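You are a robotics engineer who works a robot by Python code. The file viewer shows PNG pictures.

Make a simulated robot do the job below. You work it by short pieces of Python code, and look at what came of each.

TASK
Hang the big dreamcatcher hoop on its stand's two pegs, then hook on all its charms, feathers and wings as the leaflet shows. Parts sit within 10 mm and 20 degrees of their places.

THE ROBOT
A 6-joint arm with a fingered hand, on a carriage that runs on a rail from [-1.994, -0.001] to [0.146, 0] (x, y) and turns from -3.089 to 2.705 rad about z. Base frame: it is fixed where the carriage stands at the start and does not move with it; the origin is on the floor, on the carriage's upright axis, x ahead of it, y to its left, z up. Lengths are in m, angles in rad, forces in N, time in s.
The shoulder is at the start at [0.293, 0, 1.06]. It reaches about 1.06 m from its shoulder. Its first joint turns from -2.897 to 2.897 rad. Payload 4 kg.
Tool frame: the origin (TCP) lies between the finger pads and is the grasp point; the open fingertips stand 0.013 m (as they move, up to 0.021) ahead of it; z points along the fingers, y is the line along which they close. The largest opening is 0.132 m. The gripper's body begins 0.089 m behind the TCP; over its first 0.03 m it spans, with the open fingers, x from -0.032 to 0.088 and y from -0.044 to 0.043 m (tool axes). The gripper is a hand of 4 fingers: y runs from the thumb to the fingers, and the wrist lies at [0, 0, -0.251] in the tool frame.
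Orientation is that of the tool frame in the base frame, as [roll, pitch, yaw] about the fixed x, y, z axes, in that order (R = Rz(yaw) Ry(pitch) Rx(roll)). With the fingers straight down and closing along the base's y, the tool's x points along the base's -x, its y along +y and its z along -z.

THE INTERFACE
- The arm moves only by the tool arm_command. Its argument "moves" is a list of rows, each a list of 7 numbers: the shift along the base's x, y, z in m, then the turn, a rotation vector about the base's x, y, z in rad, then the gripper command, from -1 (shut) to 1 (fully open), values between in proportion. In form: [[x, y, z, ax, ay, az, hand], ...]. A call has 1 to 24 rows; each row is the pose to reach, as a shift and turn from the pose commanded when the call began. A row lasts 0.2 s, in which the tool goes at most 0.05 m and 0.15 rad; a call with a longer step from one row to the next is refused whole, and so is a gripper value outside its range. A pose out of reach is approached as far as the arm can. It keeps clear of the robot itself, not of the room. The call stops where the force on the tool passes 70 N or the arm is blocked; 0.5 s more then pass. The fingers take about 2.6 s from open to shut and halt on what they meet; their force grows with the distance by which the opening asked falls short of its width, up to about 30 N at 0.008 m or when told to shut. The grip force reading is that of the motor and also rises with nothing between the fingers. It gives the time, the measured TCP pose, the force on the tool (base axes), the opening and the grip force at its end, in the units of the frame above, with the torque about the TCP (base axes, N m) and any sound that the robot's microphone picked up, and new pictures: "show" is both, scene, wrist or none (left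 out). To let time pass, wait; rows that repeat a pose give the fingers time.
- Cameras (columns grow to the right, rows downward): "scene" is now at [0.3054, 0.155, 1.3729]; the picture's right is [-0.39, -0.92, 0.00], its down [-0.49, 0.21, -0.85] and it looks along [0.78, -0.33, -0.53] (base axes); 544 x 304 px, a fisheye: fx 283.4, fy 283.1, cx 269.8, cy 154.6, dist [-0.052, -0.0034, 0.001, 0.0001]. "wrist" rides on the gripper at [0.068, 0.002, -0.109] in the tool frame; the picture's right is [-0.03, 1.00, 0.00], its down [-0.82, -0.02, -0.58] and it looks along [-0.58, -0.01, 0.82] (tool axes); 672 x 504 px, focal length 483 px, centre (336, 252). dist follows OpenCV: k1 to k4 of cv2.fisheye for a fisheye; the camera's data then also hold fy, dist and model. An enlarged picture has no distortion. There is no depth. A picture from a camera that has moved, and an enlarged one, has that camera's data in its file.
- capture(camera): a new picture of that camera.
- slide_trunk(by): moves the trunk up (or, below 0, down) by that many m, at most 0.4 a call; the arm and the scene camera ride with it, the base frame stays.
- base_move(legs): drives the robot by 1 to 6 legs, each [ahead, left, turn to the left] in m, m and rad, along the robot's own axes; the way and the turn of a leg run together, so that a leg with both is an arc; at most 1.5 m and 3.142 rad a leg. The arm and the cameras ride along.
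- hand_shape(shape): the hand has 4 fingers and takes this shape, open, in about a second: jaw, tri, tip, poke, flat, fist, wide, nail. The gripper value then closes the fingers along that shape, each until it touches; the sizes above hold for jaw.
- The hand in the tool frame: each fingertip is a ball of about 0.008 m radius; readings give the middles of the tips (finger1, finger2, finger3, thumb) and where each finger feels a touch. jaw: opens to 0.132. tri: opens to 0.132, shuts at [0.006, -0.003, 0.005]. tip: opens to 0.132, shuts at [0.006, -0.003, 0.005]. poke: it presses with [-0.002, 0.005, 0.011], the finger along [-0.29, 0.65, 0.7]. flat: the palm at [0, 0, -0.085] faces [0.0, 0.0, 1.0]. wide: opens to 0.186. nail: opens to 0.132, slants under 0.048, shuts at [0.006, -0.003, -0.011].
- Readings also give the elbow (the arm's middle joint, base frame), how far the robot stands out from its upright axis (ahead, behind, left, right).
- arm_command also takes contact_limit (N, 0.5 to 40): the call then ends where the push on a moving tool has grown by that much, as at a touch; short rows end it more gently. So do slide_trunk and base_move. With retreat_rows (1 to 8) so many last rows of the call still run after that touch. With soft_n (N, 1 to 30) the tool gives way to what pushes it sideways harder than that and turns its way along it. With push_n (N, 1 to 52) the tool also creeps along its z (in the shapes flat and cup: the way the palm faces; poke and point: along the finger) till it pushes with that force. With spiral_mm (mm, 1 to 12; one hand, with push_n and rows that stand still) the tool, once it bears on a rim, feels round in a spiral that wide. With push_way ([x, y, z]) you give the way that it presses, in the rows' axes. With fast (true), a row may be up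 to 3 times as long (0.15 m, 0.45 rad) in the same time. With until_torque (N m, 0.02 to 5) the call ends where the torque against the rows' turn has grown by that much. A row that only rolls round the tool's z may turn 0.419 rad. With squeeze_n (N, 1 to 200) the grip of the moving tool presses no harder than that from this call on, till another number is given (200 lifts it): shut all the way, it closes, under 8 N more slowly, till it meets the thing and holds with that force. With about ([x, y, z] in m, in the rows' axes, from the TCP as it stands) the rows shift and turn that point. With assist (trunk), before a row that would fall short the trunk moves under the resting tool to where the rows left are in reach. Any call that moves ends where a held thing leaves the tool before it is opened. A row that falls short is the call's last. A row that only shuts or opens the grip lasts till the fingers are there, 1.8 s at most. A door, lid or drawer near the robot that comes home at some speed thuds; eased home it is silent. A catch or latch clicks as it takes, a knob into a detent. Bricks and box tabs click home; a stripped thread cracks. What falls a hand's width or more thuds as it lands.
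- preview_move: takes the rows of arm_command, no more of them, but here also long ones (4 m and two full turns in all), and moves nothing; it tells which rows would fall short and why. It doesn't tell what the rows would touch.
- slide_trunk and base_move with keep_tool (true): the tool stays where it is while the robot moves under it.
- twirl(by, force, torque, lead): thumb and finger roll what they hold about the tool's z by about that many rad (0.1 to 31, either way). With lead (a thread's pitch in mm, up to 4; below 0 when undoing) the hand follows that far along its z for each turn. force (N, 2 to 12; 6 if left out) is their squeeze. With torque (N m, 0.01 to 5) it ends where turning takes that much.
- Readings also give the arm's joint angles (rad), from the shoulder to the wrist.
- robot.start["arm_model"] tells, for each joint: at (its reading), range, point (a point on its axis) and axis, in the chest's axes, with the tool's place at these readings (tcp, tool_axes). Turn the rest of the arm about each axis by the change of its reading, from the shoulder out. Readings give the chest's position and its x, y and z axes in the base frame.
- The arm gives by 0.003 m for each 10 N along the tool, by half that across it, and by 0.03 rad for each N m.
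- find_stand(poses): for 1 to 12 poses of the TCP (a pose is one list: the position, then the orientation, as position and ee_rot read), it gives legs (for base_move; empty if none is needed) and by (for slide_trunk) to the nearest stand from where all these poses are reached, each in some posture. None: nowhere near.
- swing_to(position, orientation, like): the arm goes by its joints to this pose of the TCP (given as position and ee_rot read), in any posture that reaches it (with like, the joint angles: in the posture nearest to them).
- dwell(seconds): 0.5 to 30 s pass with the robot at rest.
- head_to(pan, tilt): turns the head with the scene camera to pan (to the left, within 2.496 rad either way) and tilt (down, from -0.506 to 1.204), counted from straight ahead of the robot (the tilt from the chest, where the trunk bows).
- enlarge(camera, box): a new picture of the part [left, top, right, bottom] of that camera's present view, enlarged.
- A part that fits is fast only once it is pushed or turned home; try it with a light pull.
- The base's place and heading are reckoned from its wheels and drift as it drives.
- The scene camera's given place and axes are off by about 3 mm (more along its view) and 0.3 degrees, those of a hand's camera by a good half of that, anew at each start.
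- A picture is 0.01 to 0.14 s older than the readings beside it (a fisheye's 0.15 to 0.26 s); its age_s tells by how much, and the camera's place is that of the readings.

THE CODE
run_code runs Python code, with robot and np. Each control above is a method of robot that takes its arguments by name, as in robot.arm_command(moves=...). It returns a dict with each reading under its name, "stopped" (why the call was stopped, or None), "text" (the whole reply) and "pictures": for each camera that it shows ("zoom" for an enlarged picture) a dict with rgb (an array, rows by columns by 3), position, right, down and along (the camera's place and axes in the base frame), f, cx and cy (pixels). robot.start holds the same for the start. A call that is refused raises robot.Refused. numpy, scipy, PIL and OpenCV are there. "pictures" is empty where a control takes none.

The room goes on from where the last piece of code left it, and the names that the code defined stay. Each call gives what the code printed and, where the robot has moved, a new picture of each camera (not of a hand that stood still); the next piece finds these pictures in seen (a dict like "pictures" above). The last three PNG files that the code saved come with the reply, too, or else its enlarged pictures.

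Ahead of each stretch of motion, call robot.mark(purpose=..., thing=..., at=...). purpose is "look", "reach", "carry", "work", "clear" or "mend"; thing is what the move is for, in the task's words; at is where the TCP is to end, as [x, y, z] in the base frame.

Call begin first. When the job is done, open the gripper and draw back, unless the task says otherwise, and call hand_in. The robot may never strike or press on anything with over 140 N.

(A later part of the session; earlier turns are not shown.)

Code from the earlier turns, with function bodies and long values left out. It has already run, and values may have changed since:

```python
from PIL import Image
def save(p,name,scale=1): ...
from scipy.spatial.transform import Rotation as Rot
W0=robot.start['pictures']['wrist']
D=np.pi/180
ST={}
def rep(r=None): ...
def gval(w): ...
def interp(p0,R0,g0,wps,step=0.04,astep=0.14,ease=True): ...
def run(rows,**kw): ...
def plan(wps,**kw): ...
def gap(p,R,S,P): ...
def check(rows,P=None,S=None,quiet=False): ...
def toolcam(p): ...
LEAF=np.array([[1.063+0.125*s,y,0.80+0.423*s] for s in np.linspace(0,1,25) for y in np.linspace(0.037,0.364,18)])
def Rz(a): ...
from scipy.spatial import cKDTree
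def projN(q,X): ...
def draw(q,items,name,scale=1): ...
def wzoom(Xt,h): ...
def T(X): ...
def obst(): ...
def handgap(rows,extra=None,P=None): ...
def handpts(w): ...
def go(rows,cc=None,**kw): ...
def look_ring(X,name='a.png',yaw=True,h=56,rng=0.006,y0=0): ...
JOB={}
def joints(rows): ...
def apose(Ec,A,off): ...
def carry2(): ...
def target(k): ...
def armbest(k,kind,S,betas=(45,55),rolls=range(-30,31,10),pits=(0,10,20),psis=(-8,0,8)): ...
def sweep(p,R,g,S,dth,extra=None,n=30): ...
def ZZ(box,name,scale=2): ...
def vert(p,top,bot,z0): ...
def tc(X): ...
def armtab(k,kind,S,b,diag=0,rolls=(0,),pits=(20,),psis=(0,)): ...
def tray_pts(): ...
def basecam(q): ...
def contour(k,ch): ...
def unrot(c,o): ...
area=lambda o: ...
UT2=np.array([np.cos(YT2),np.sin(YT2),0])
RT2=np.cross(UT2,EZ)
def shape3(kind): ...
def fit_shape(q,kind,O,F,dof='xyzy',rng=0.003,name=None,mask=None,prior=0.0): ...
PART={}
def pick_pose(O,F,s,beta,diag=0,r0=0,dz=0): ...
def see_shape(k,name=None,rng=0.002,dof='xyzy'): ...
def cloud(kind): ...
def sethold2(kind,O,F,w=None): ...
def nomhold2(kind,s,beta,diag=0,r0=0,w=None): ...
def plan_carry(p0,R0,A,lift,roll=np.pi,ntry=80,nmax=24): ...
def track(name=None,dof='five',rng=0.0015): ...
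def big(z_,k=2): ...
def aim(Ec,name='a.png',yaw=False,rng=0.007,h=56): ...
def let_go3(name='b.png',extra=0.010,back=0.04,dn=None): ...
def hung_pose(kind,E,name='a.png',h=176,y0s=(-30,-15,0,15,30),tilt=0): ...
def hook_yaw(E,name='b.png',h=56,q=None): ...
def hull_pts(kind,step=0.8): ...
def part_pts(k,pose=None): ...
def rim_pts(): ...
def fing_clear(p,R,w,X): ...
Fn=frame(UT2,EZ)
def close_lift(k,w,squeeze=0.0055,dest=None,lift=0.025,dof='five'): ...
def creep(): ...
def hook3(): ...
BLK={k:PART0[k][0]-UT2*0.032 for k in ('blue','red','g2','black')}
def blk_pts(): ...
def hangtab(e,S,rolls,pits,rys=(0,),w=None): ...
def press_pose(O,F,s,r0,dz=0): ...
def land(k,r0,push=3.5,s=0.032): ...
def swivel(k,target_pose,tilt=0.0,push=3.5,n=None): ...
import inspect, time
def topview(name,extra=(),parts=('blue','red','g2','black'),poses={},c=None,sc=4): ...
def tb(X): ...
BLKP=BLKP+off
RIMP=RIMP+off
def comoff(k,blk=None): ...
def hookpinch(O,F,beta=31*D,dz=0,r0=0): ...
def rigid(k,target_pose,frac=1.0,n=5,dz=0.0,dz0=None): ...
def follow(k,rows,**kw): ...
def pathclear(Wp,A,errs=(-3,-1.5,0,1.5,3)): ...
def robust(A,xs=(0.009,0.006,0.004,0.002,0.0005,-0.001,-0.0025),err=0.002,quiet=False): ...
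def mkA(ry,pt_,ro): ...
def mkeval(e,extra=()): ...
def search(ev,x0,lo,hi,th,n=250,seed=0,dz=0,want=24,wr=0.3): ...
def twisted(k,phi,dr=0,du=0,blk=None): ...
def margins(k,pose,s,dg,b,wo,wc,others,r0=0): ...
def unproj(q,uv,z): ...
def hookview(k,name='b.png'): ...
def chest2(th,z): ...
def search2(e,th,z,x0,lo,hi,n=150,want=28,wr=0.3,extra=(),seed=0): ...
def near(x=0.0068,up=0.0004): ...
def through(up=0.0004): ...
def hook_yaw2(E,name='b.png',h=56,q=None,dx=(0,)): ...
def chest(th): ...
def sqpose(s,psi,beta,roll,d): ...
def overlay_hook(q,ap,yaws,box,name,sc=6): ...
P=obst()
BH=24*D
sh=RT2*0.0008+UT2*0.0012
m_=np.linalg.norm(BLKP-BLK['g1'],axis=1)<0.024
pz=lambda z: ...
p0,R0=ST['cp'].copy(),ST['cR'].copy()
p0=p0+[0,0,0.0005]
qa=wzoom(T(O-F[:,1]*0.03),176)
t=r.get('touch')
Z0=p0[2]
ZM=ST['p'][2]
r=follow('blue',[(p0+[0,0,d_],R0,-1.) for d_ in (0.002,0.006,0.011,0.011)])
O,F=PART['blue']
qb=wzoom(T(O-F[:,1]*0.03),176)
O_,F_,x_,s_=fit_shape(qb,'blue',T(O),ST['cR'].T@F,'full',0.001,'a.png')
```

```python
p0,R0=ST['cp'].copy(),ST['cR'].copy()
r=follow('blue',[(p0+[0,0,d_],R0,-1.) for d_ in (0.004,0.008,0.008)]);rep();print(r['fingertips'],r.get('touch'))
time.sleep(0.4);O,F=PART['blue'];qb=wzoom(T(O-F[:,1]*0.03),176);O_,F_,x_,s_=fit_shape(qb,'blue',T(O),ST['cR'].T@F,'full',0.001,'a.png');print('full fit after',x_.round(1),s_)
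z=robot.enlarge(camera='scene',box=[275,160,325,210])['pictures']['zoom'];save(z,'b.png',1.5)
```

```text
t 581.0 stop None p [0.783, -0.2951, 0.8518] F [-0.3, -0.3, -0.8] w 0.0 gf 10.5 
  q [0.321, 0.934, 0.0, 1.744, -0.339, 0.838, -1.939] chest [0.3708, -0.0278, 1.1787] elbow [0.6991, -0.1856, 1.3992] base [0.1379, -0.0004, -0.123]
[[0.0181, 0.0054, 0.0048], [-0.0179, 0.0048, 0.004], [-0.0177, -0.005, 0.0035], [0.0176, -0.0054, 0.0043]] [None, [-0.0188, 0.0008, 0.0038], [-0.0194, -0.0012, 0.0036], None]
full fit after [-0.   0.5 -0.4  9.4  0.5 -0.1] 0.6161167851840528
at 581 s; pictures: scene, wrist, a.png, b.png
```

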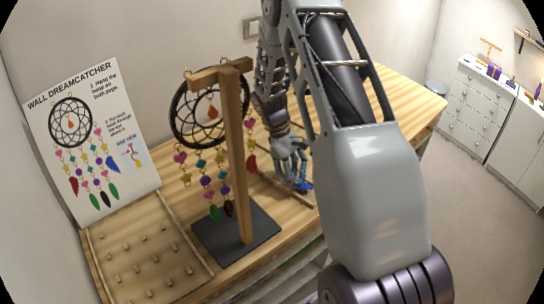

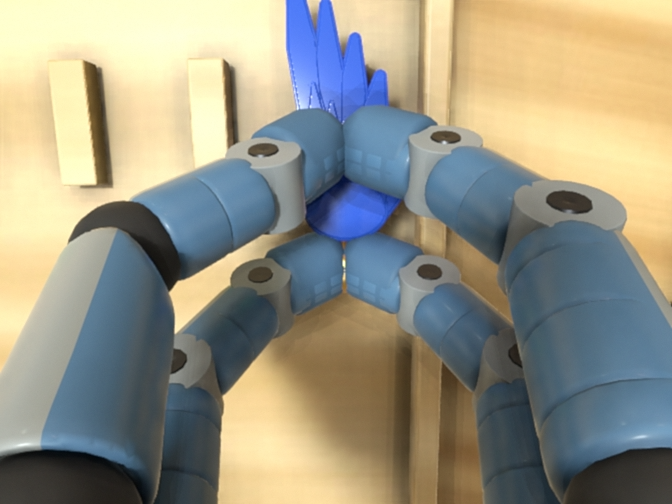

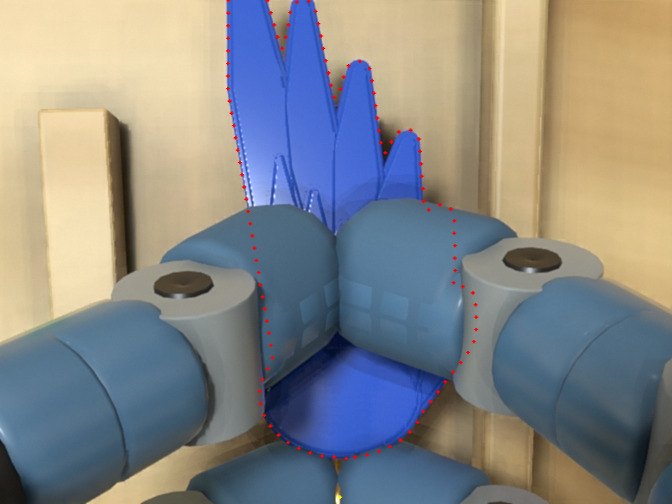

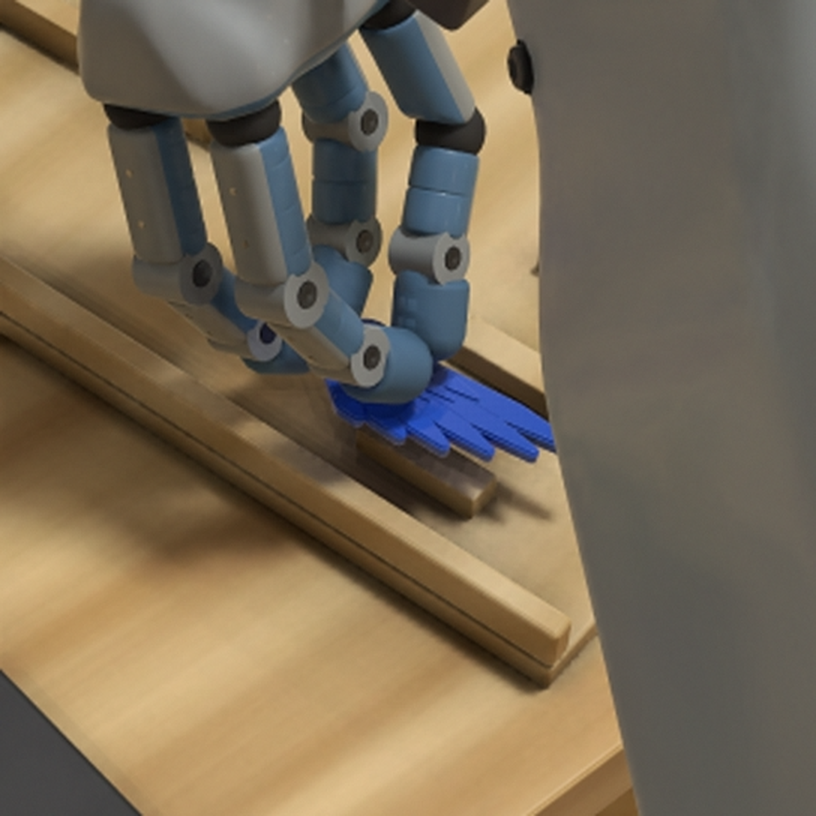

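```python
TG=twisted('blue',-17,0.0003,0.003,'g1')
rows=rigid('blue',TG,1.0,5,0.0);rows=[(p+[0,0,d_],R,g) for (p,R,g),d_ in zip(rows,(0.0,0.0,-0.001,-0.003,-0.006))];pe,Re,_=rows[-1]
rows+=[(np.r_[pe[:2],Z0+0.008],Re,-1.),(np.r_[pe[:2],Z0+0.004],Re,-1.),(np.r_[pe[:2],Z0+0.001],Re,-1.),(np.r_[pe[:2],Z0+0.001],Re,-1.)]
print([round(float(fing_clear(p,R,0.0,BLKP).min()),1) for p,R,g in rows]);cc=check(rows,obst())
r=follow('blue',rows);rep();print(r['fingertips'],r.get('touch'),'pinch z was',ZM)
q,s=see_shape('blue','a.png',0.002,'pitch');comoff('blue','g1')
o2=wzoom(T(BLK['red']),120);draw(o2,[(projN(o2,tb(BLKP))[0],(255,0,0))],'b.png')
o2=wzoom(T(BLK['blue']),120);draw(o2,[(projN(o2,tb(BLKP))[0],(255,0,0))],'c.png')
```

```text
[21.9, 21.2, 19.1, 17.2, 18.0, 15.5, 12.4, 9.4, 9.4]
9 rows; gaps upper/elbow/fore/hand [0.0467 0.052  0.0554 0.0899] bend 0.86..0.96 reach 0.627
t 583.1 stop None p [0.7926, -0.344, 0.8323] F [-0.2, -0.2, -0.5] w 0.0 gf 10.3 
  q [0.429, 1.035, 0.0, 1.555, -0.229, 0.946, -1.866] chest [0.3708, -0.0278, 1.1787] elbow [0.6983, -0.2274, 1.3594] base [0.1379, -0.0004, -0.123]
[[0.0181, 0.0054, 0.0048], [-0.0179, 0.0048, 0.004], [-0.0177, -0.005, 0.0035], [0.0176, -0.0054, 0.0043]] [None, [-0.019, 0.0004, 0.0046], [-0.0188, 0.0, 0.0046], None] pinch z was 0.8326
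blue at [ 0.8008 -0.3436  0.8251] change (r,u,n,.,.,yaw) [0.3 0.6 0.  3.1 0.  0.1] score 0.59 | pinch in part (r,s,n) [-0.5 -6.5 -3. ]
blue COM off block r 0.8 u 3.5 z 0.8234, twist -16.9
at 583 s; pictures: scene, wrist, a.png, b.png, c.png
```

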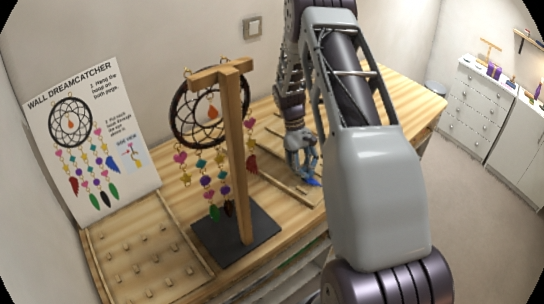

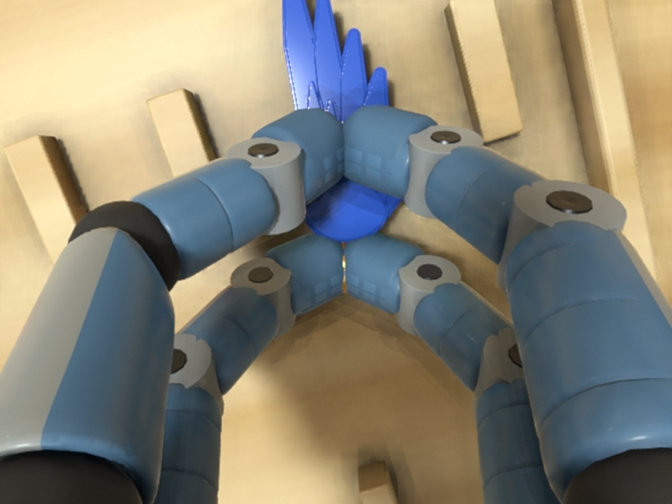

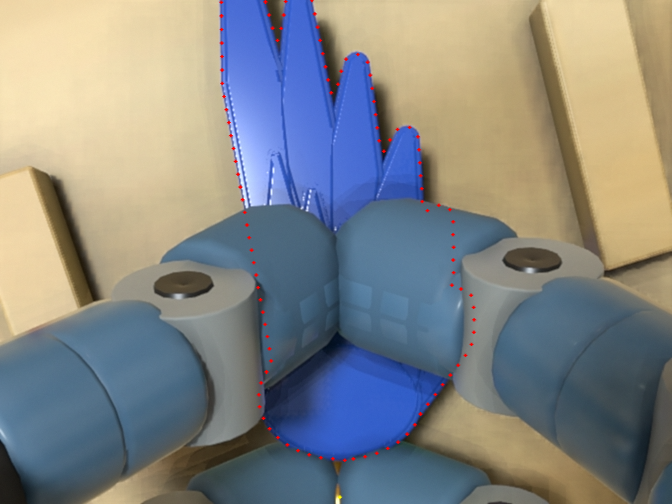

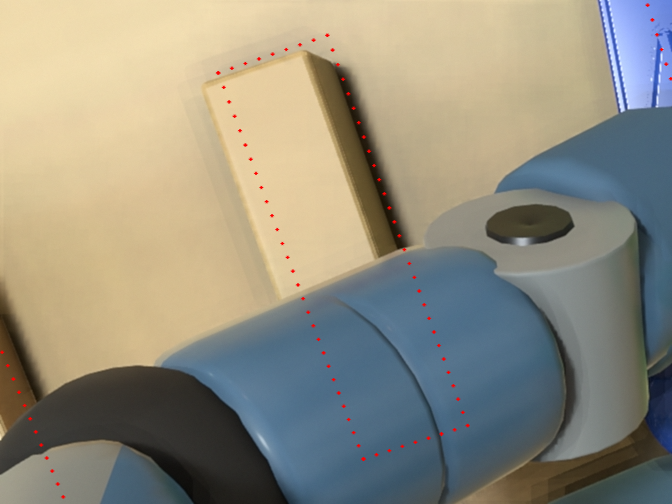

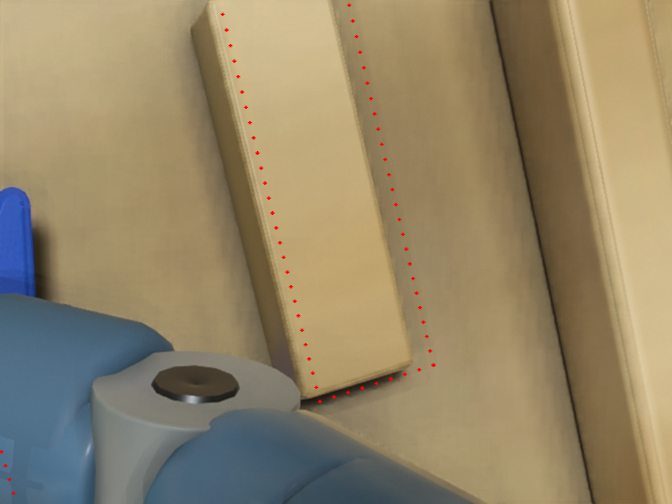

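```python
m_=np.linalg.norm(BLKP-BLK['g1'],axis=1)<0.024;BLKP[m_]+=RT2*0.0014;BLKP[~m_]+=RT2*0.0022;BLK['g1']=BLK['g1']+RT2*0.0014
p0,R0=ST['cp'].copy(),ST['cR'].copy()
O,F=PART['blue'];yw=np.arctan2(F[1,1],F[0,1]);F=Rz(yw-11.1*D)@Fn;O=np.r_[O[:2],0.8232];PART['blue']=(O,F)
BB,DG,SS,R0_=31*D,-3*D,0.021,-0.0037
pg,Rg=pick_pose(O,F,SS,BB,DG,R0_,0.0)
pa,Ra=pick_pose(O,F,-0.007,27*D,-1*D,R0_,0.009);pb,Rb=pick_pose(O,F,0.011,30*D,-2.5*D,R0_,0.009)
rows=[(p0,R0,gval(0.006)),(p0+F[:,1]*0.001,R0,gval(0.014)),(p0*0.6+pa*0.4+F[:,1]*0.002,R0,gval(0.023)),(p0*0.2+pa*0.8+F[:,1]*0.001,Ra,gval(0.032)),(pa,Ra,gval(0.039))]
rows+=interp(*rows[-1],[(pb,Rb,gval(0.039),0.01),(pg+[0,0,0.006],Rg,gval(0.039),0.006)]);rows+=[rows[-1]]
for nm,X in (('blue',part_pts('blue')[:-20]),('rim',RIMP),('blocks',BLKP)):
    print(nm,[round(float(fing_clear(p,R,(g+1)*0.066,X).min()),1) for p,R,g in rows])
cc=check(rows,obst());robot.mark(purpose='reach',thing='blue wing',at=list(map(float,pg)))
r=run(rows,squeeze_n=5);rep();print(r['fingertips'],r.get('touch'))
q,s=see_shape('blue','a.png',0.003,'xyzy');comoff('blue','g1')
```

```text
blue [1.1, 2.7, 6.8, 9.3, 11.4, 7.1, 5.3, 3.6, 3.2, 3.2]
rim [47.7, 44.7, 43.1, 39.5, 36.9, 34.4, 32.0, 29.9, 27.7, 27.7]
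blocks [9.7, 10.8, 13.5, 12.2, 11.4, 7.7, 8.1, 7.9, 6.2, 6.2]
10 rows; gaps upper/elbow/fore/hand [0.0567 0.0507 0.0715 0.1326] bend 0.95..1.05 reach 0.638
t 585.8 stop None p [0.7653, -0.3397, 0.8414] F [0.5, -0.4, -0.6] w 0.0385 gf 0.0 
  q [0.419, 1.037, 0.0, 1.566, -0.288, 1.042, -1.855] chest [0.3707, -0.0278, 1.1787] elbow [0.7012, -0.2291, 1.3604] base [0.1379, -0.0004, -0.123]
[[0.017, 0.0268, 0.0051], [-0.0184, 0.0273, 0.0048], [-0.018, -0.0268, 0.0053], [0.0184, -0.0267, 0.0049]] None
blue at [ 0.8    -0.3427  0.823 ] change (r,u,n,.,.,yaw) [-0.8 -0.9 -0.2  0.   0.   0.1] score 0.91 | pinch in part (r,s,n) [-2.9 20.1  6.2]
blue COM off block r -1.7 u 2.8 z 0.8230, twist -16.8
at 586 s; pictures: scene, wrist, a.png
```

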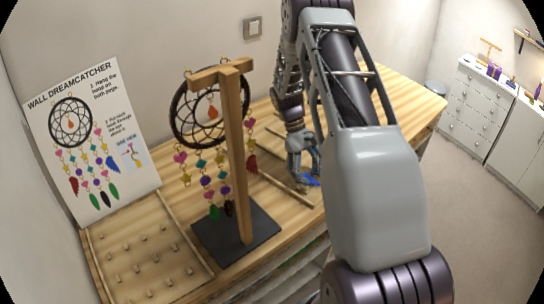

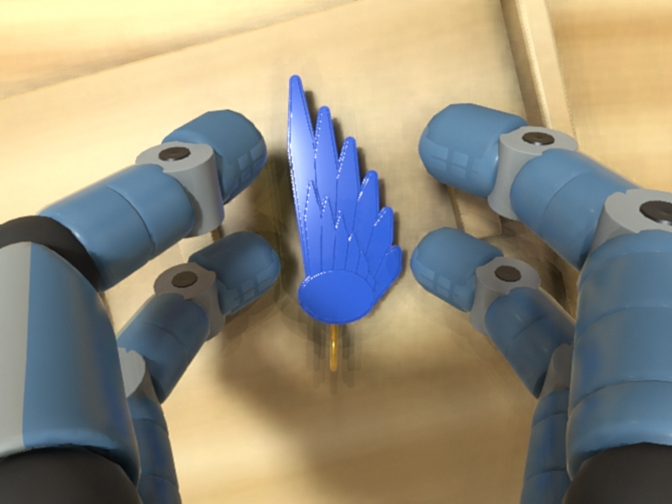

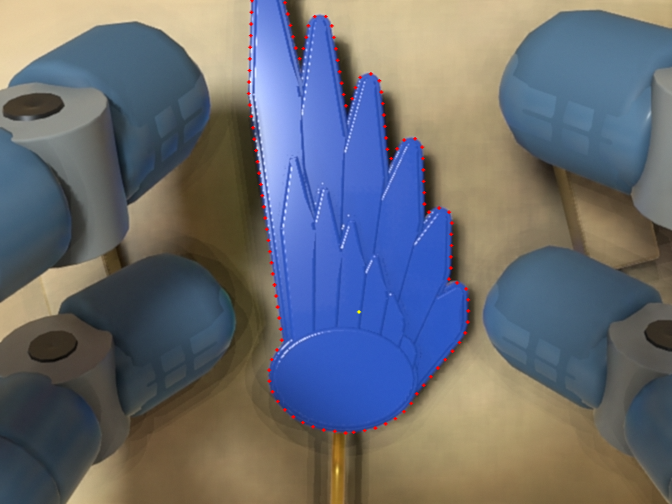

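```python
O,F=PART['blue'];O=np.r_[O[:2],0.8229];pg,Rg=pick_pose(O,F,SS,BB,DG,-0.0041,0.0)
print([fing_clear(pg,Rg,0.039,X).round(1)[1:3] for X in (part_pts('blue'),BLKP)])
nomhold2('blue',SS,36*D,DG,-0.0039,0.033);hangtab('b5',ST['S'],rolls=(0,4,8),pits=(12,15,20),rys=(4,8,12))
target('b5');JOB['Ec']=JOB['Ec']+[0,0.001,0];A=mkA(11,14,4)/D;best=None
for lift,seed in (([[-0.02,-0.02,0.22],[0.12,0.0,0.08]],0),([[0.02,0.0,0.2],[0.1,-0.05,0.1]],1)):
    rows,cc,hh=plan_carry(pg+[0,0,0.025],Rg,A,lift,roll=np.pi,ntry=90,nmax=28)
    L=sum(np.linalg.norm(a[0]-b[0]) for a,b in zip(rows[1:],rows[:-1]));print('L %.3f'%L,np.array([r_[0] for r_ in rows[::4]]).round(3).tolist())
    sc_=min(cc[:,:4].min(),0.033)-0.02*L+min(hh[3:-3].min(),0.025)
    if best is None or sc_>best[0]: best=(sc_,rows,cc,hh)
_,JOB['rows'],cc,hh=best;print(cc[:,:4].min(1).round(3),hh.round(3),joints(JOB['rows'])[[0,-1]].round(2))
rows=plan([(pg,Rg,ST['g'],0.003)]);rows+=[rows[-1]]
r=run(rows);rep();print(r['fingertips'],r.get('touch'))
q,s=see_shape('blue','a.png',0.002,'xyzy')
```

```text
[array([3.3, 2.9]), array([1.3, 4.1])]
b5 arm/fingers/body mm; rows roll, cols pitch (12, 15, 20) res yaw (4, 8, 12)
    0  30/-2.3/ 7  35/-0.1/ 7  41/ 1.8/ 7 |  30/-0.9/ 7  35/ 1.3/ 7  41/ 2.7/ 7 |  30/ 1.1/ 7  35/ 2.7/ 7  41/ 4.4/ 7
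    4  26/-0.6/ 7  31/ 1.3/ 7  37/ 3.1/ 7 |  27/ 0.5/ 7  32/ 2.4/ 7  37/ 4.3/ 7 |  27/ 2.4/ 7  31/ 4.4/ 7  37/ 6.4/ 7
    8  24/ 1.6/ 7  28/ 3.1/ 7  34/ 4.8/ 7 |  24/ 2.3/ 7  28/ 4.0/ 7  34/ 5.8/ 7 |  24/ 3.8/ 7  28/ 5.8/ 7  33/ 7.7/ 7
20 rows; arm gaps [0.0413 0.055  0.0326 0.0725] bend 1.09..1.52 reach 0.668 hand gap mid 0.027 ends 0.053 0.012 via [[0.07, 0.06, 0.22], [0.12, -0.06, -0.02]]
L 0.466 [[0.77, -0.334, 0.87], [0.806, -0.292, 0.948], [0.861, -0.186, 1.004], [0.886, -0.062, 1.006], [0.857, 0.011, 1.001]]
20 rows; arm gaps [0.0385 0.0482 0.0301 0.0725] bend 1.09..1.47 reach 0.656 hand gap mid 0.023 ends 0.052 0.012 via [[0.13, 0.1, 0.19], [0.06, -0.05, -0.02]]
L 0.437 [[0.772, -0.333, 0.869], [0.822, -0.276, 0.937], [0.867, -0.166, 0.99], [0.87, -0.051, 0.999], [0.846, 0.013, 1.0]]
[0.055 0.054 0.054 0.055 0.059 0.055 0.053 0.051 0.042 0.037 0.036 0.041 0.036 0.033 0.033 0.036 0.039 0.042 0.043 0.044] [0.053 0.067 0.085 0.082 0.061 0.05  0.052 0.034 0.027 0.039 0.048 0.053 0.052 0.049 0.042 0.035 0.033 0.024 0.017 0.012] [[ 0.41  0.99  0.    1.58 -0.28  1.09 -1.72  0.  ]
 [-0.23  0.83  0.    1.55  0.02  1.47  1.41  0.  ]]
t 586.9 stop None p [0.7661, -0.3376, 0.8356] F [-0.6, 0.3, -0.4] w 0.0385 gf 0.2 
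  q [0.417, 1.049, 0.0, 1.566, -0.288, 1.033, -1.852] chest [0.3708, -0.0278, 1.1787] elbow [0.7018, -0.2308, 1.3595] base [0.1379, -0.0004, -0.123]
[[0.017, 0.0268, 0.0051], [-0.0184, 0.0273, 0.0048], [-0.018, -0.0268, 0.0053], [0.0184, -0.0267, 0.0049]] None
blue at [ 0.8006 -0.3429  0.8228] change (r,u,n,.,.,yaw) [ 0.2  0.6 -0.2  0.   0.   0.3] score 0.91 | pinch in part (r,s,n) [-4.3 21.6  0.1]
at 587 s; pictures: scene, wrist, a.png
```

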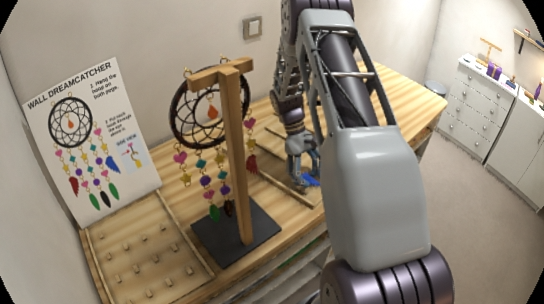

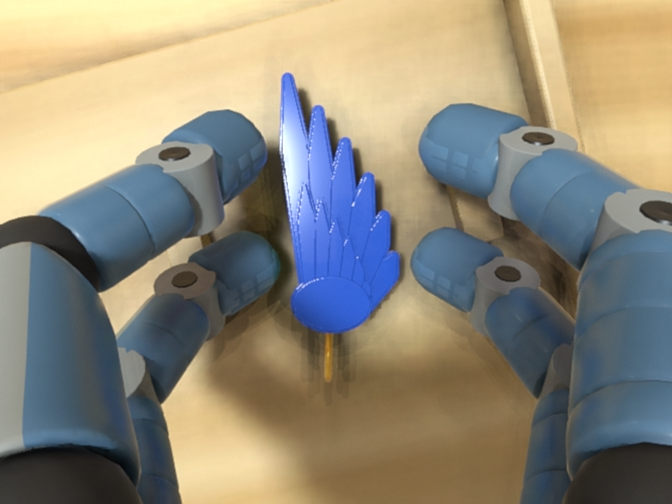

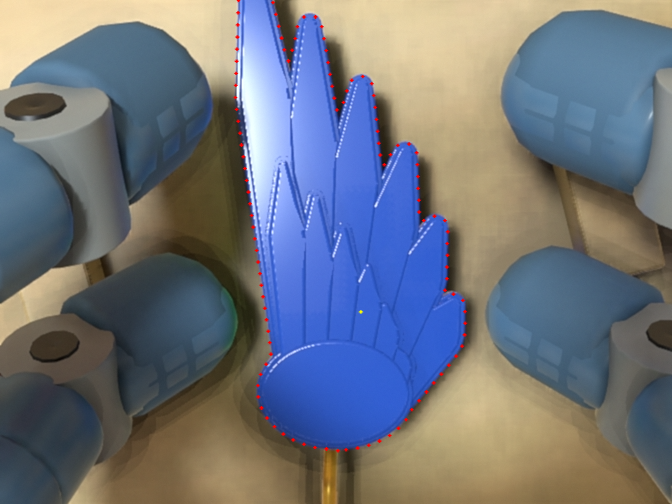

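```python
ok=close_lift('blue',0.033,squeeze=0.006);print(ok);rep()
hangtab('b5',ST['S'],rolls=(0,4,8),pits=(12,15,18,21),rys=(4,10));JOB['Ec']=JOB['Ec']+[0,0.001,0]
```

```text
[None, [-0.018, 0.017, 0.0058], [-0.0184, -0.0153, 0.0058], None] [0.0203, 0.0221, -0.0235, -0.0208] 0.0
blue at [ 0.7997 -0.3426  0.8228] change (r,u,n,.,.,yaw) [-0.3 -0.9  0.   0.   0.  -0.3] score 0.83 | pinch in part (r,s,n) [-4.1 20.7  0.1]
[None, [-0.0178, 0.0163, 0.0053], [-0.0183, -0.0166, 0.0045], None]
held: change [ 0.3  0.3 -0.5  3.9  0.   0.7] score 0.88 | pinch (r,s,n) [-4.3 20.9  0.3] beta 34.9
True
t 589.6 stop None p [0.767, -0.3385, 0.8605] F [-0.3, -1.0, -0.3] w 0.0286 gf 0.0 
  q [0.417, 1.002, 0.0, 1.58, -0.283, 1.063, -1.862] chest [0.3708, -0.0278, 1.1787] elbow [0.6952, -0.2217, 1.3739] base [0.1379, -0.0004, -0.123]
b5 arm/fingers/body mm; rows roll, cols pitch (12, 15, 18, 21) res yaw (4, 10)
    0  30/-2.0/ 7  39/ 0.9/ 7 |  31/-0.6/ 7  40/ 1.7/ 7 |  32/ 0.3/ 7  40/ 2.7/ 7 |  31/ 1.2/ 7  39/ 3.8/ 7
    4  27/-0.6/ 7  36/ 2.3/ 7 |  28/ 0.6/ 7  36/ 3.5/ 7 |  28/ 1.7/ 7  36/ 4.8/ 7 |  28/ 3.0/ 7  35/ 5.7/ 7
    8  25/ 1.5/ 7  32/ 4.0/ 7 |  25/ 2.3/ 7  32/ 5.0/ 7 |  25/ 3.2/ 7  32/ 6.1/ 7 |  25/ 4.2/ 7  32/ 7.3/ 7
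at 590 s; pictures: scene, wrist, a.png, c.png
```

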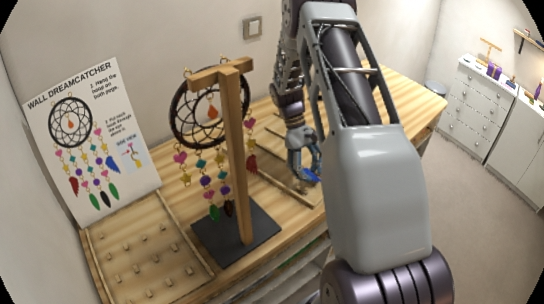

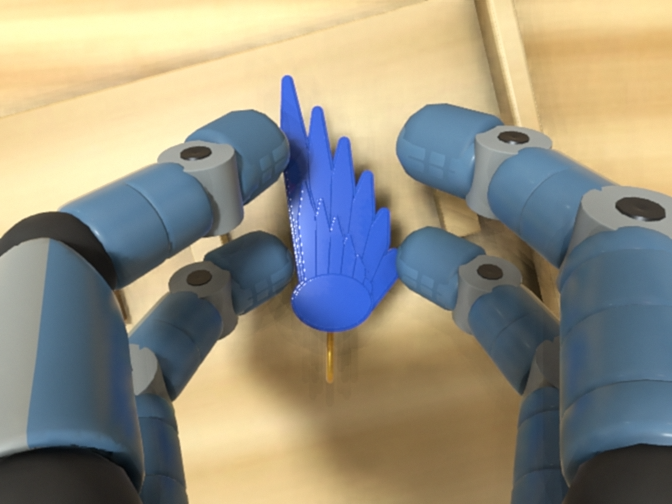

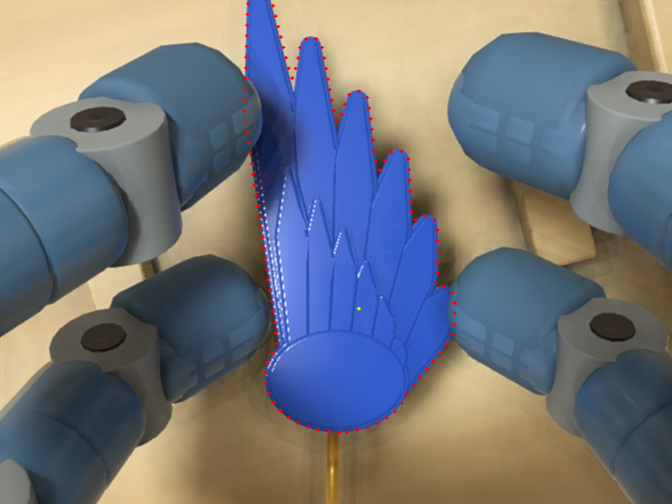

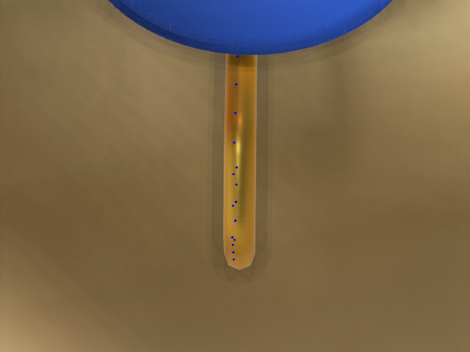

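```python
JOB['Ai']=mkA(10,14,4);JOB['Ar']=mkA(4,20,4)
carry2();print(gap(ST['p'],ST['R'],ST['S'],obst()).round(3))
```

```text
t 594.3 stop None p [0.8333, 0.0237, 1.002] F [-0.9, -0.3, -0.5] w 0.0283 gf 0.0 
  q [-0.225, 0.84, 0.0, 1.532, 0.017, 1.494, 1.429] chest [0.3708, -0.0278, 1.1787] elbow [0.7109, 0.0062, 1.4338] base [0.1379, -0.0004, -0.123]
[None, [-0.0181, 0.0158, 0.0052], [-0.0185, -0.0166, 0.0045], None]
held: change [ 0.   0.3  0.6 -0.9  0.  -0.4] score 0.82 | pinch (r,s,n) [-4.3 21.2 -0.2] beta 34.0
hook shift -0.3 0.3 -0.0 eye [0.7898 0.0203 1.0437] vs exp [-0.0022  0.003   0.0008] scores 0.93 1.28 | apex-eye (r,u,n) [-0.0036 -0.0024  0.0188]
[0.056 0.084 0.042 0.073 1.493 0.632]
at 594 s; pictures: scene, wrist, b.png
```

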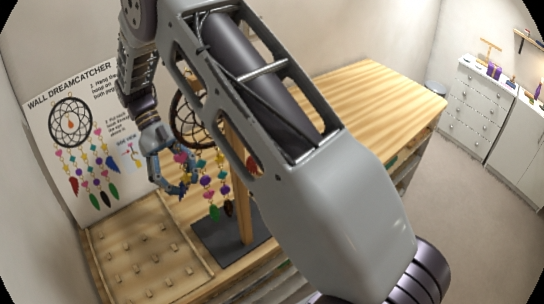

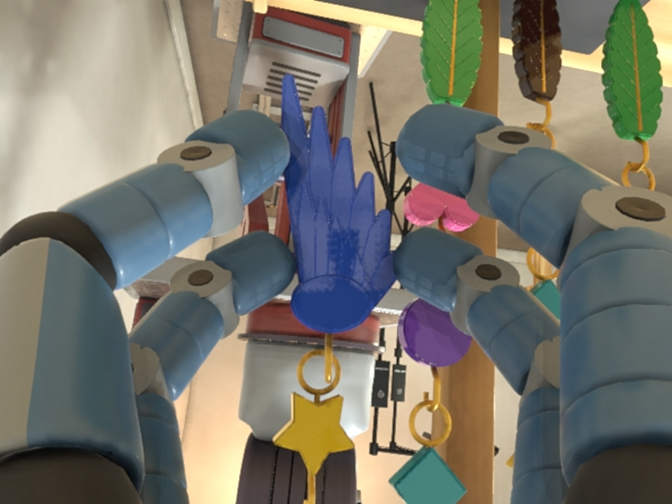

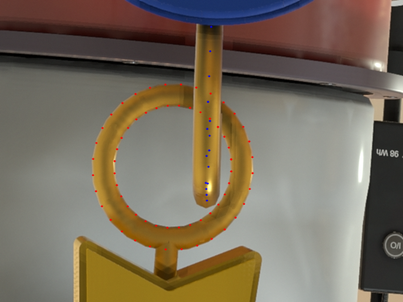

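```python
robot.mark(purpose='carry',thing='blue wing',at=list(map(float,apose(JOB['E'],JOB['Ar'],[-0.002,0,-0.004])[0])))
near();rep()
```

```text
held: change [-0.2 -0.1 -0.3  0.   0.  -0.4] score 0.81 | pinch (r,s,n) [-4.2 21.2  0.1] beta 34.0
hook shift -0.3 -0.1 -0.3 eye [0.7904 0.0194 1.0437] vs exp [ 0.0006 -0.0009  0.    ] scores 0.92 1.22 | apex-eye (r,u,n) [0.0005 0.0024 0.0069]
apex-eye xyz [5.9 1.4 4.1] want [6.8 0.5 4.2] ls [-1.   -0.16  0.03]
[[4.0, 0.2, 4.2, 1.0], [2.0, 0.1, 3.9, 0.5], [0.5, -0.1, 3.9, 0.6], [-1.0, 0.5, 3.5, 0.8]]
t 596.0 stop None p [0.8194, 0.0254, 1.0012] F [1.0, 0.2, -1.1] w 0.0279 gf 0.1 
  q [-0.229, 0.82, 0.0, 1.58, 0.024, 1.482, 1.426] chest [0.3708, -0.0278, 1.1787] elbow [0.7074, 0.0073, 1.4395] base [0.1379, -0.0004, -0.123]
at 596 s; pictures: scene, wrist, b.png
```

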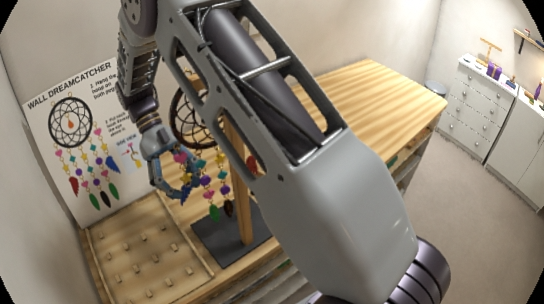

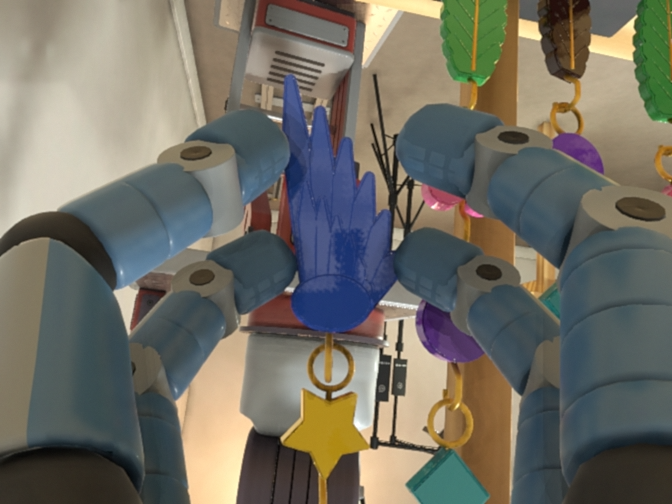

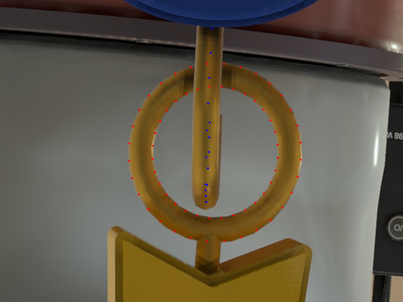

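```python
ok=through(0.0002);print(ok);rep();print(gap(ST['p'],ST['R'],ST['S'],obst()).round(3))
```

```text
held: change [-0.4 -0.2  0.1  0.9  0.   0.1] score 0.82 | pinch (r,s,n) [-3.8 20.9 -0.1] beta 34.9
hook shift -0.2 -0.2 0.8 eye [0.7875 0.0188 1.0427] vs exp [-0.0029 -0.0006 -0.0011] scores 0.88 1.28 | apex-eye (r,u,n) [ 0.0002 -0.0011  0.0004]
True
t 598.5 stop None p [0.8132, 0.0244, 0.998] F [-0.3, 0.8, -0.7] w 0.0279 gf 0.0 
  q [-0.23, 0.815, 0.0, 1.607, 0.024, 1.457, 1.424] chest [0.3708, -0.0278, 1.1787] elbow [0.7053, 0.0075, 1.4385] base [0.1379, -0.0004, -0.123]
[0.063 0.091 0.037 0.054 1.458 0.614]
at 599 s; pictures: scene, wrist, c.png, a.png
```

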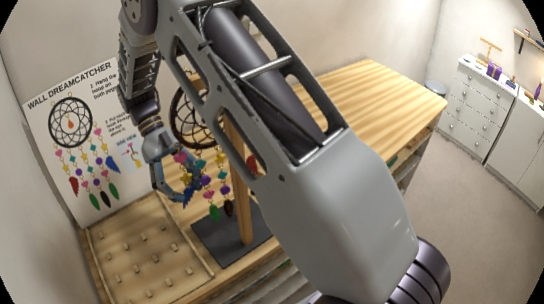

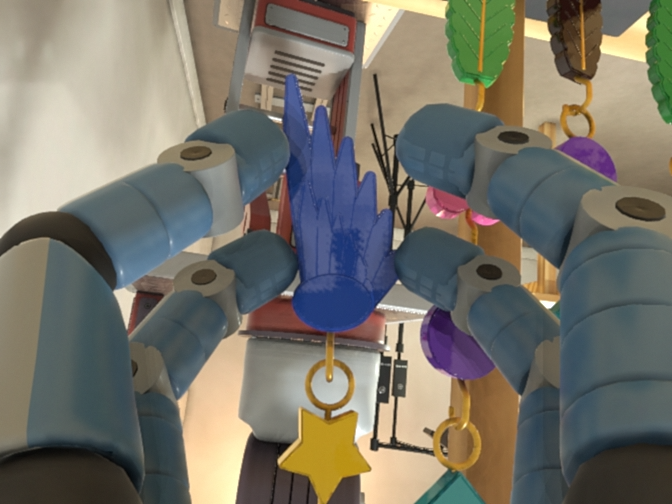

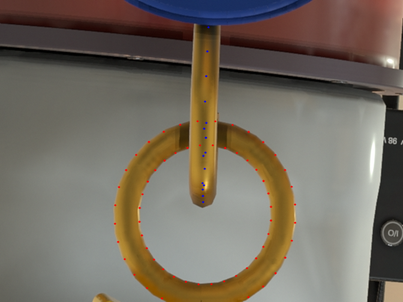

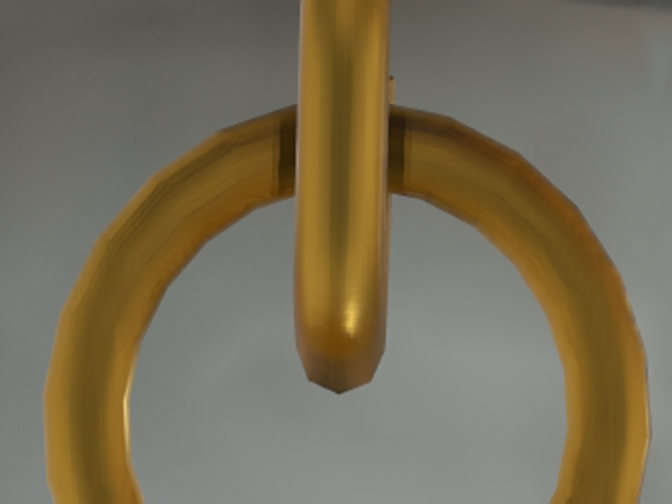

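```python
ok=let_go3('b.png',extra=0.009,back=0.045);print(ok)
if ok:
    Eb=look_ring(JOB['E'],None,True);hook_yaw2(Eb,'a.png')
```

```text
held: change [-0.1  0.3 -0.  -1.3  0.   0.5] score 0.82 | pinch (r,s,n) [-3.7 21.2 -0. ] beta 33.6
hook shift -0.3 0.3 -0.9 eye [0.7865 0.0181 1.0426] vs exp [-0.001  -0.0007 -0.0001] scores 0.67 1.30 | apex-eye (r,u,n) [ 0.     -0.0031 -0.003 ]
apex-eye xyz [-0.0017  0.0002 -0.004 ]
t 603.0 stop None p [0.8585, 0.0227, 0.9977] F [-0.8, 0.5, -0.2] w 0.0421 gf 0.2 
  q [-0.192, 0.826, 0.0, 1.524, 0.077, 1.408, 1.464] chest [0.3707, -0.0278, 1.1787] elbow [0.7101, -0.0042, 1.436] base [0.1378, -0.0004, -0.123]
head pan, tilt: [-0.55, 0.75]
True
ring [0.7955 0.0192 1.0452] vs [0.008  0.0004 0.0026] yaw 6 score 0.92
[(-32, np.float64(0.44)), (-28, np.float64(0.63)), (-24, np.float64(0.5)), (-20, np.float64(0.54)), (-16, np.float64(0.52)), (-12, np.float64(0.51)), (-8, np.float64(0.68)), (-4, np.float64(0.64)), (0, np.float64(0.68)), (4, np.float64(0.92)), (8, np.float64(0.7)), (12, np.float64(0.69)), (16, np.float64(0.67)), (20, np.float64(0.58)), (24, np.float64(0.56)), (28, np.float64(0.54)), (32, np.float64(0.53))]
hook yaw 3 roll -0.1 shift 0.0 0.8 score 0.93 (view 3)
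at 603 s; pictures: scene, wrist, c.png, b.png, a.png
```

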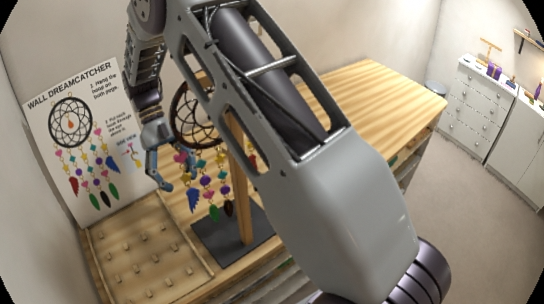

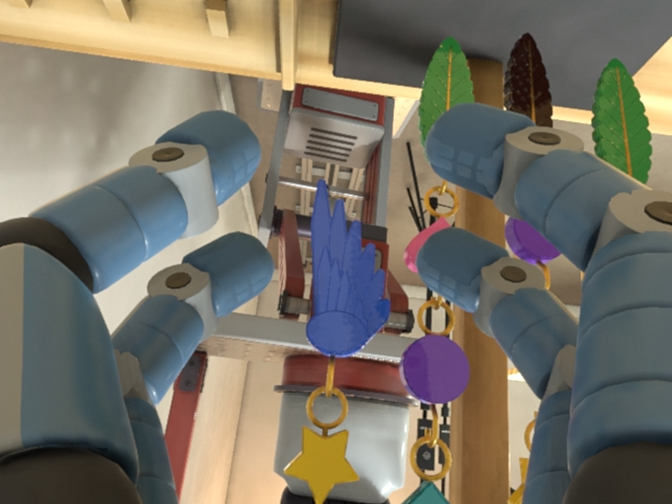

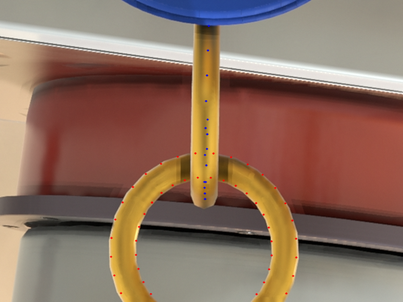

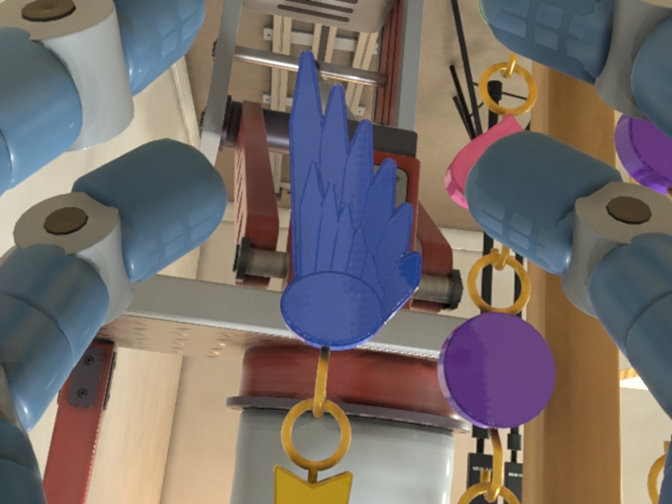

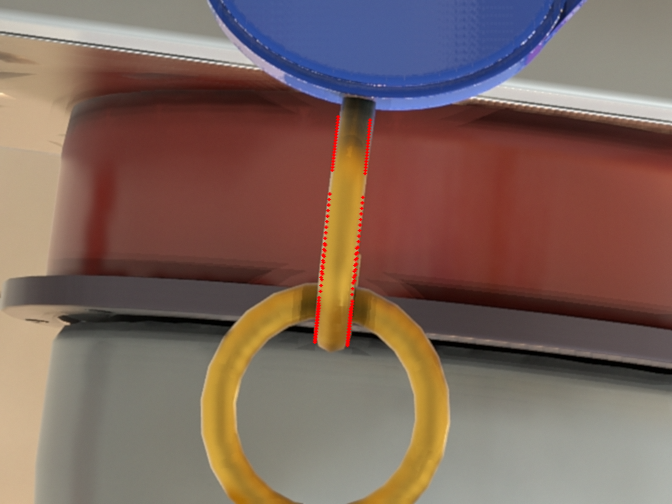

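```python
P=obst();print(LEAF.min(0),LEAF.max(0));Pa=P[(P[:,0]<1.25)&(P[:,1]<0.5)];trA=cKDTree(P);cam=toolcam(W0)
keyp=np.array([[0.792,y,z] for y,z in ((-0.16,1.15),(0.03,1.15),(-0.11,0.865),(-0.065,0.853),(-0.02,0.865),(-0.165,0.96),(0.035,0.96),(-0.065,1.0))])
p0,R0=ST['cp'].copy(),ST['cR'].copy();H1=handpts(0.132)
def evf(x):
    p=p0+x[:3];R=Rot.from_rotvec(x[3:]).as_matrix()@R0;g=gap(p,R,ST['S'],Pa)
    if g[5]>0.76 or g[4]>1.9: return -9,p,R,g,0,0
    h=(trA.query(p+H1[:,:3]@R.T)[0]-H1[:,3]).min();uv,zz=projN(cam,(keyp-p)@R);m=np.minimum(np.minimum(uv[:,0]-110,562-uv[:,0]),np.minimum(uv[:,1]-5,499-uv[:,1]))
    return min(g[:4].min(),0.075)+min(h,0.12)*0.7+np.minimum(m,0).sum()*0.0002-0.04*np.linalg.norm(x[:3])-0.01*np.linalg.norm(x[3:]),p,R,g,h,m
rs=np.random.RandomState(0);x=np.array([0.1,0.05,0.03,0,0,0.2]);b=evf(x)
for i in range(500):
    y=x+rs.randn(6)*[0.02,0.02,0.02,0.06,0.06,0.06]*(1-0.8*i/500);c=evf(y)
    if c[0]>b[0]: x,b=y,c
print(x.round(3),b[1].round(3),b[3].round(3),round(b[4],3),np.round(b[5]))
pf,Rf=b[1],b[2];ss=np.arange(1,9)/8;ss=0.4*ss+0.6*(3*ss**2-2*ss**3);a_,b_=p0+[0.04,0.01,0.005],pf-(pf-p0)*0.3
rows=[((1-s)**3*p0+3*s*(1-s)**2*a_+3*s*s*(1-s)*b_+s**3*pf,Rot.from_rotvec(x[3:]*s).as_matrix()@R0,ST['g']+(1-ST['g'])*min(1,s*1.1)) for s in ss];cc=check(rows,P);print(cc[:,:4].min(1).round(3),handgap(rows).round(3))
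```

```text
[1.063 0.037 0.8  ] [1.188 0.364 1.223]
[ 0.054  0.067  0.085 -0.017 -0.094  0.477] [0.914 0.092 1.084] [0.085 0.101 0.108 0.128 1.592 0.691] 0.12 [  5.  20.  88.  77.  64.  33. 140. 121.]
8 rows; gaps upper/elbow/fore/hand [0.0535 0.0816 0.045  0.0973] bend 1.43..1.59 reach 0.691
[0.045 0.052 0.056 0.063 0.072 0.08  0.084 0.085] [0.049 0.061 0.074 0.088 0.098 0.109 0.119 0.12 ]
at 603 s; pictures: none, as the robot has not moved
```

```python
robot.mark(purpose='clear',thing='dreamcatcher',at=list(map(float,pf)))
r=go(rows+[rows[-1]]*2,cc);rep();time.sleep(1.0)
qw=robot.capture(camera='wrist')['pictures']['wrist'];Image.fromarray(np.asarray(qw['rgb']).astype('uint8')).rotate(180).resize((1344,1008),Image.LANCZOS).save('a.png')
z=robot.enlarge(camera='scene',box=[150,50,290,235])['pictures']['zoom'];save(z,'b.png',2)
```

```text
t 605.5 stop None p [0.9139, 0.0917, 1.0845] F [-0.3, 0.3, 0.3] w 0.1237 gf 0.0 
  q [-0.391, 0.798, 0.0, 1.276, -0.106, 1.592, 1.258] chest [0.3708, -0.0278, 1.1787] elbow [0.6924, 0.0598, 1.4482] base [0.1379, -0.0004, -0.123]
at 606 s; pictures: scene, wrist, a.png, b.png
```

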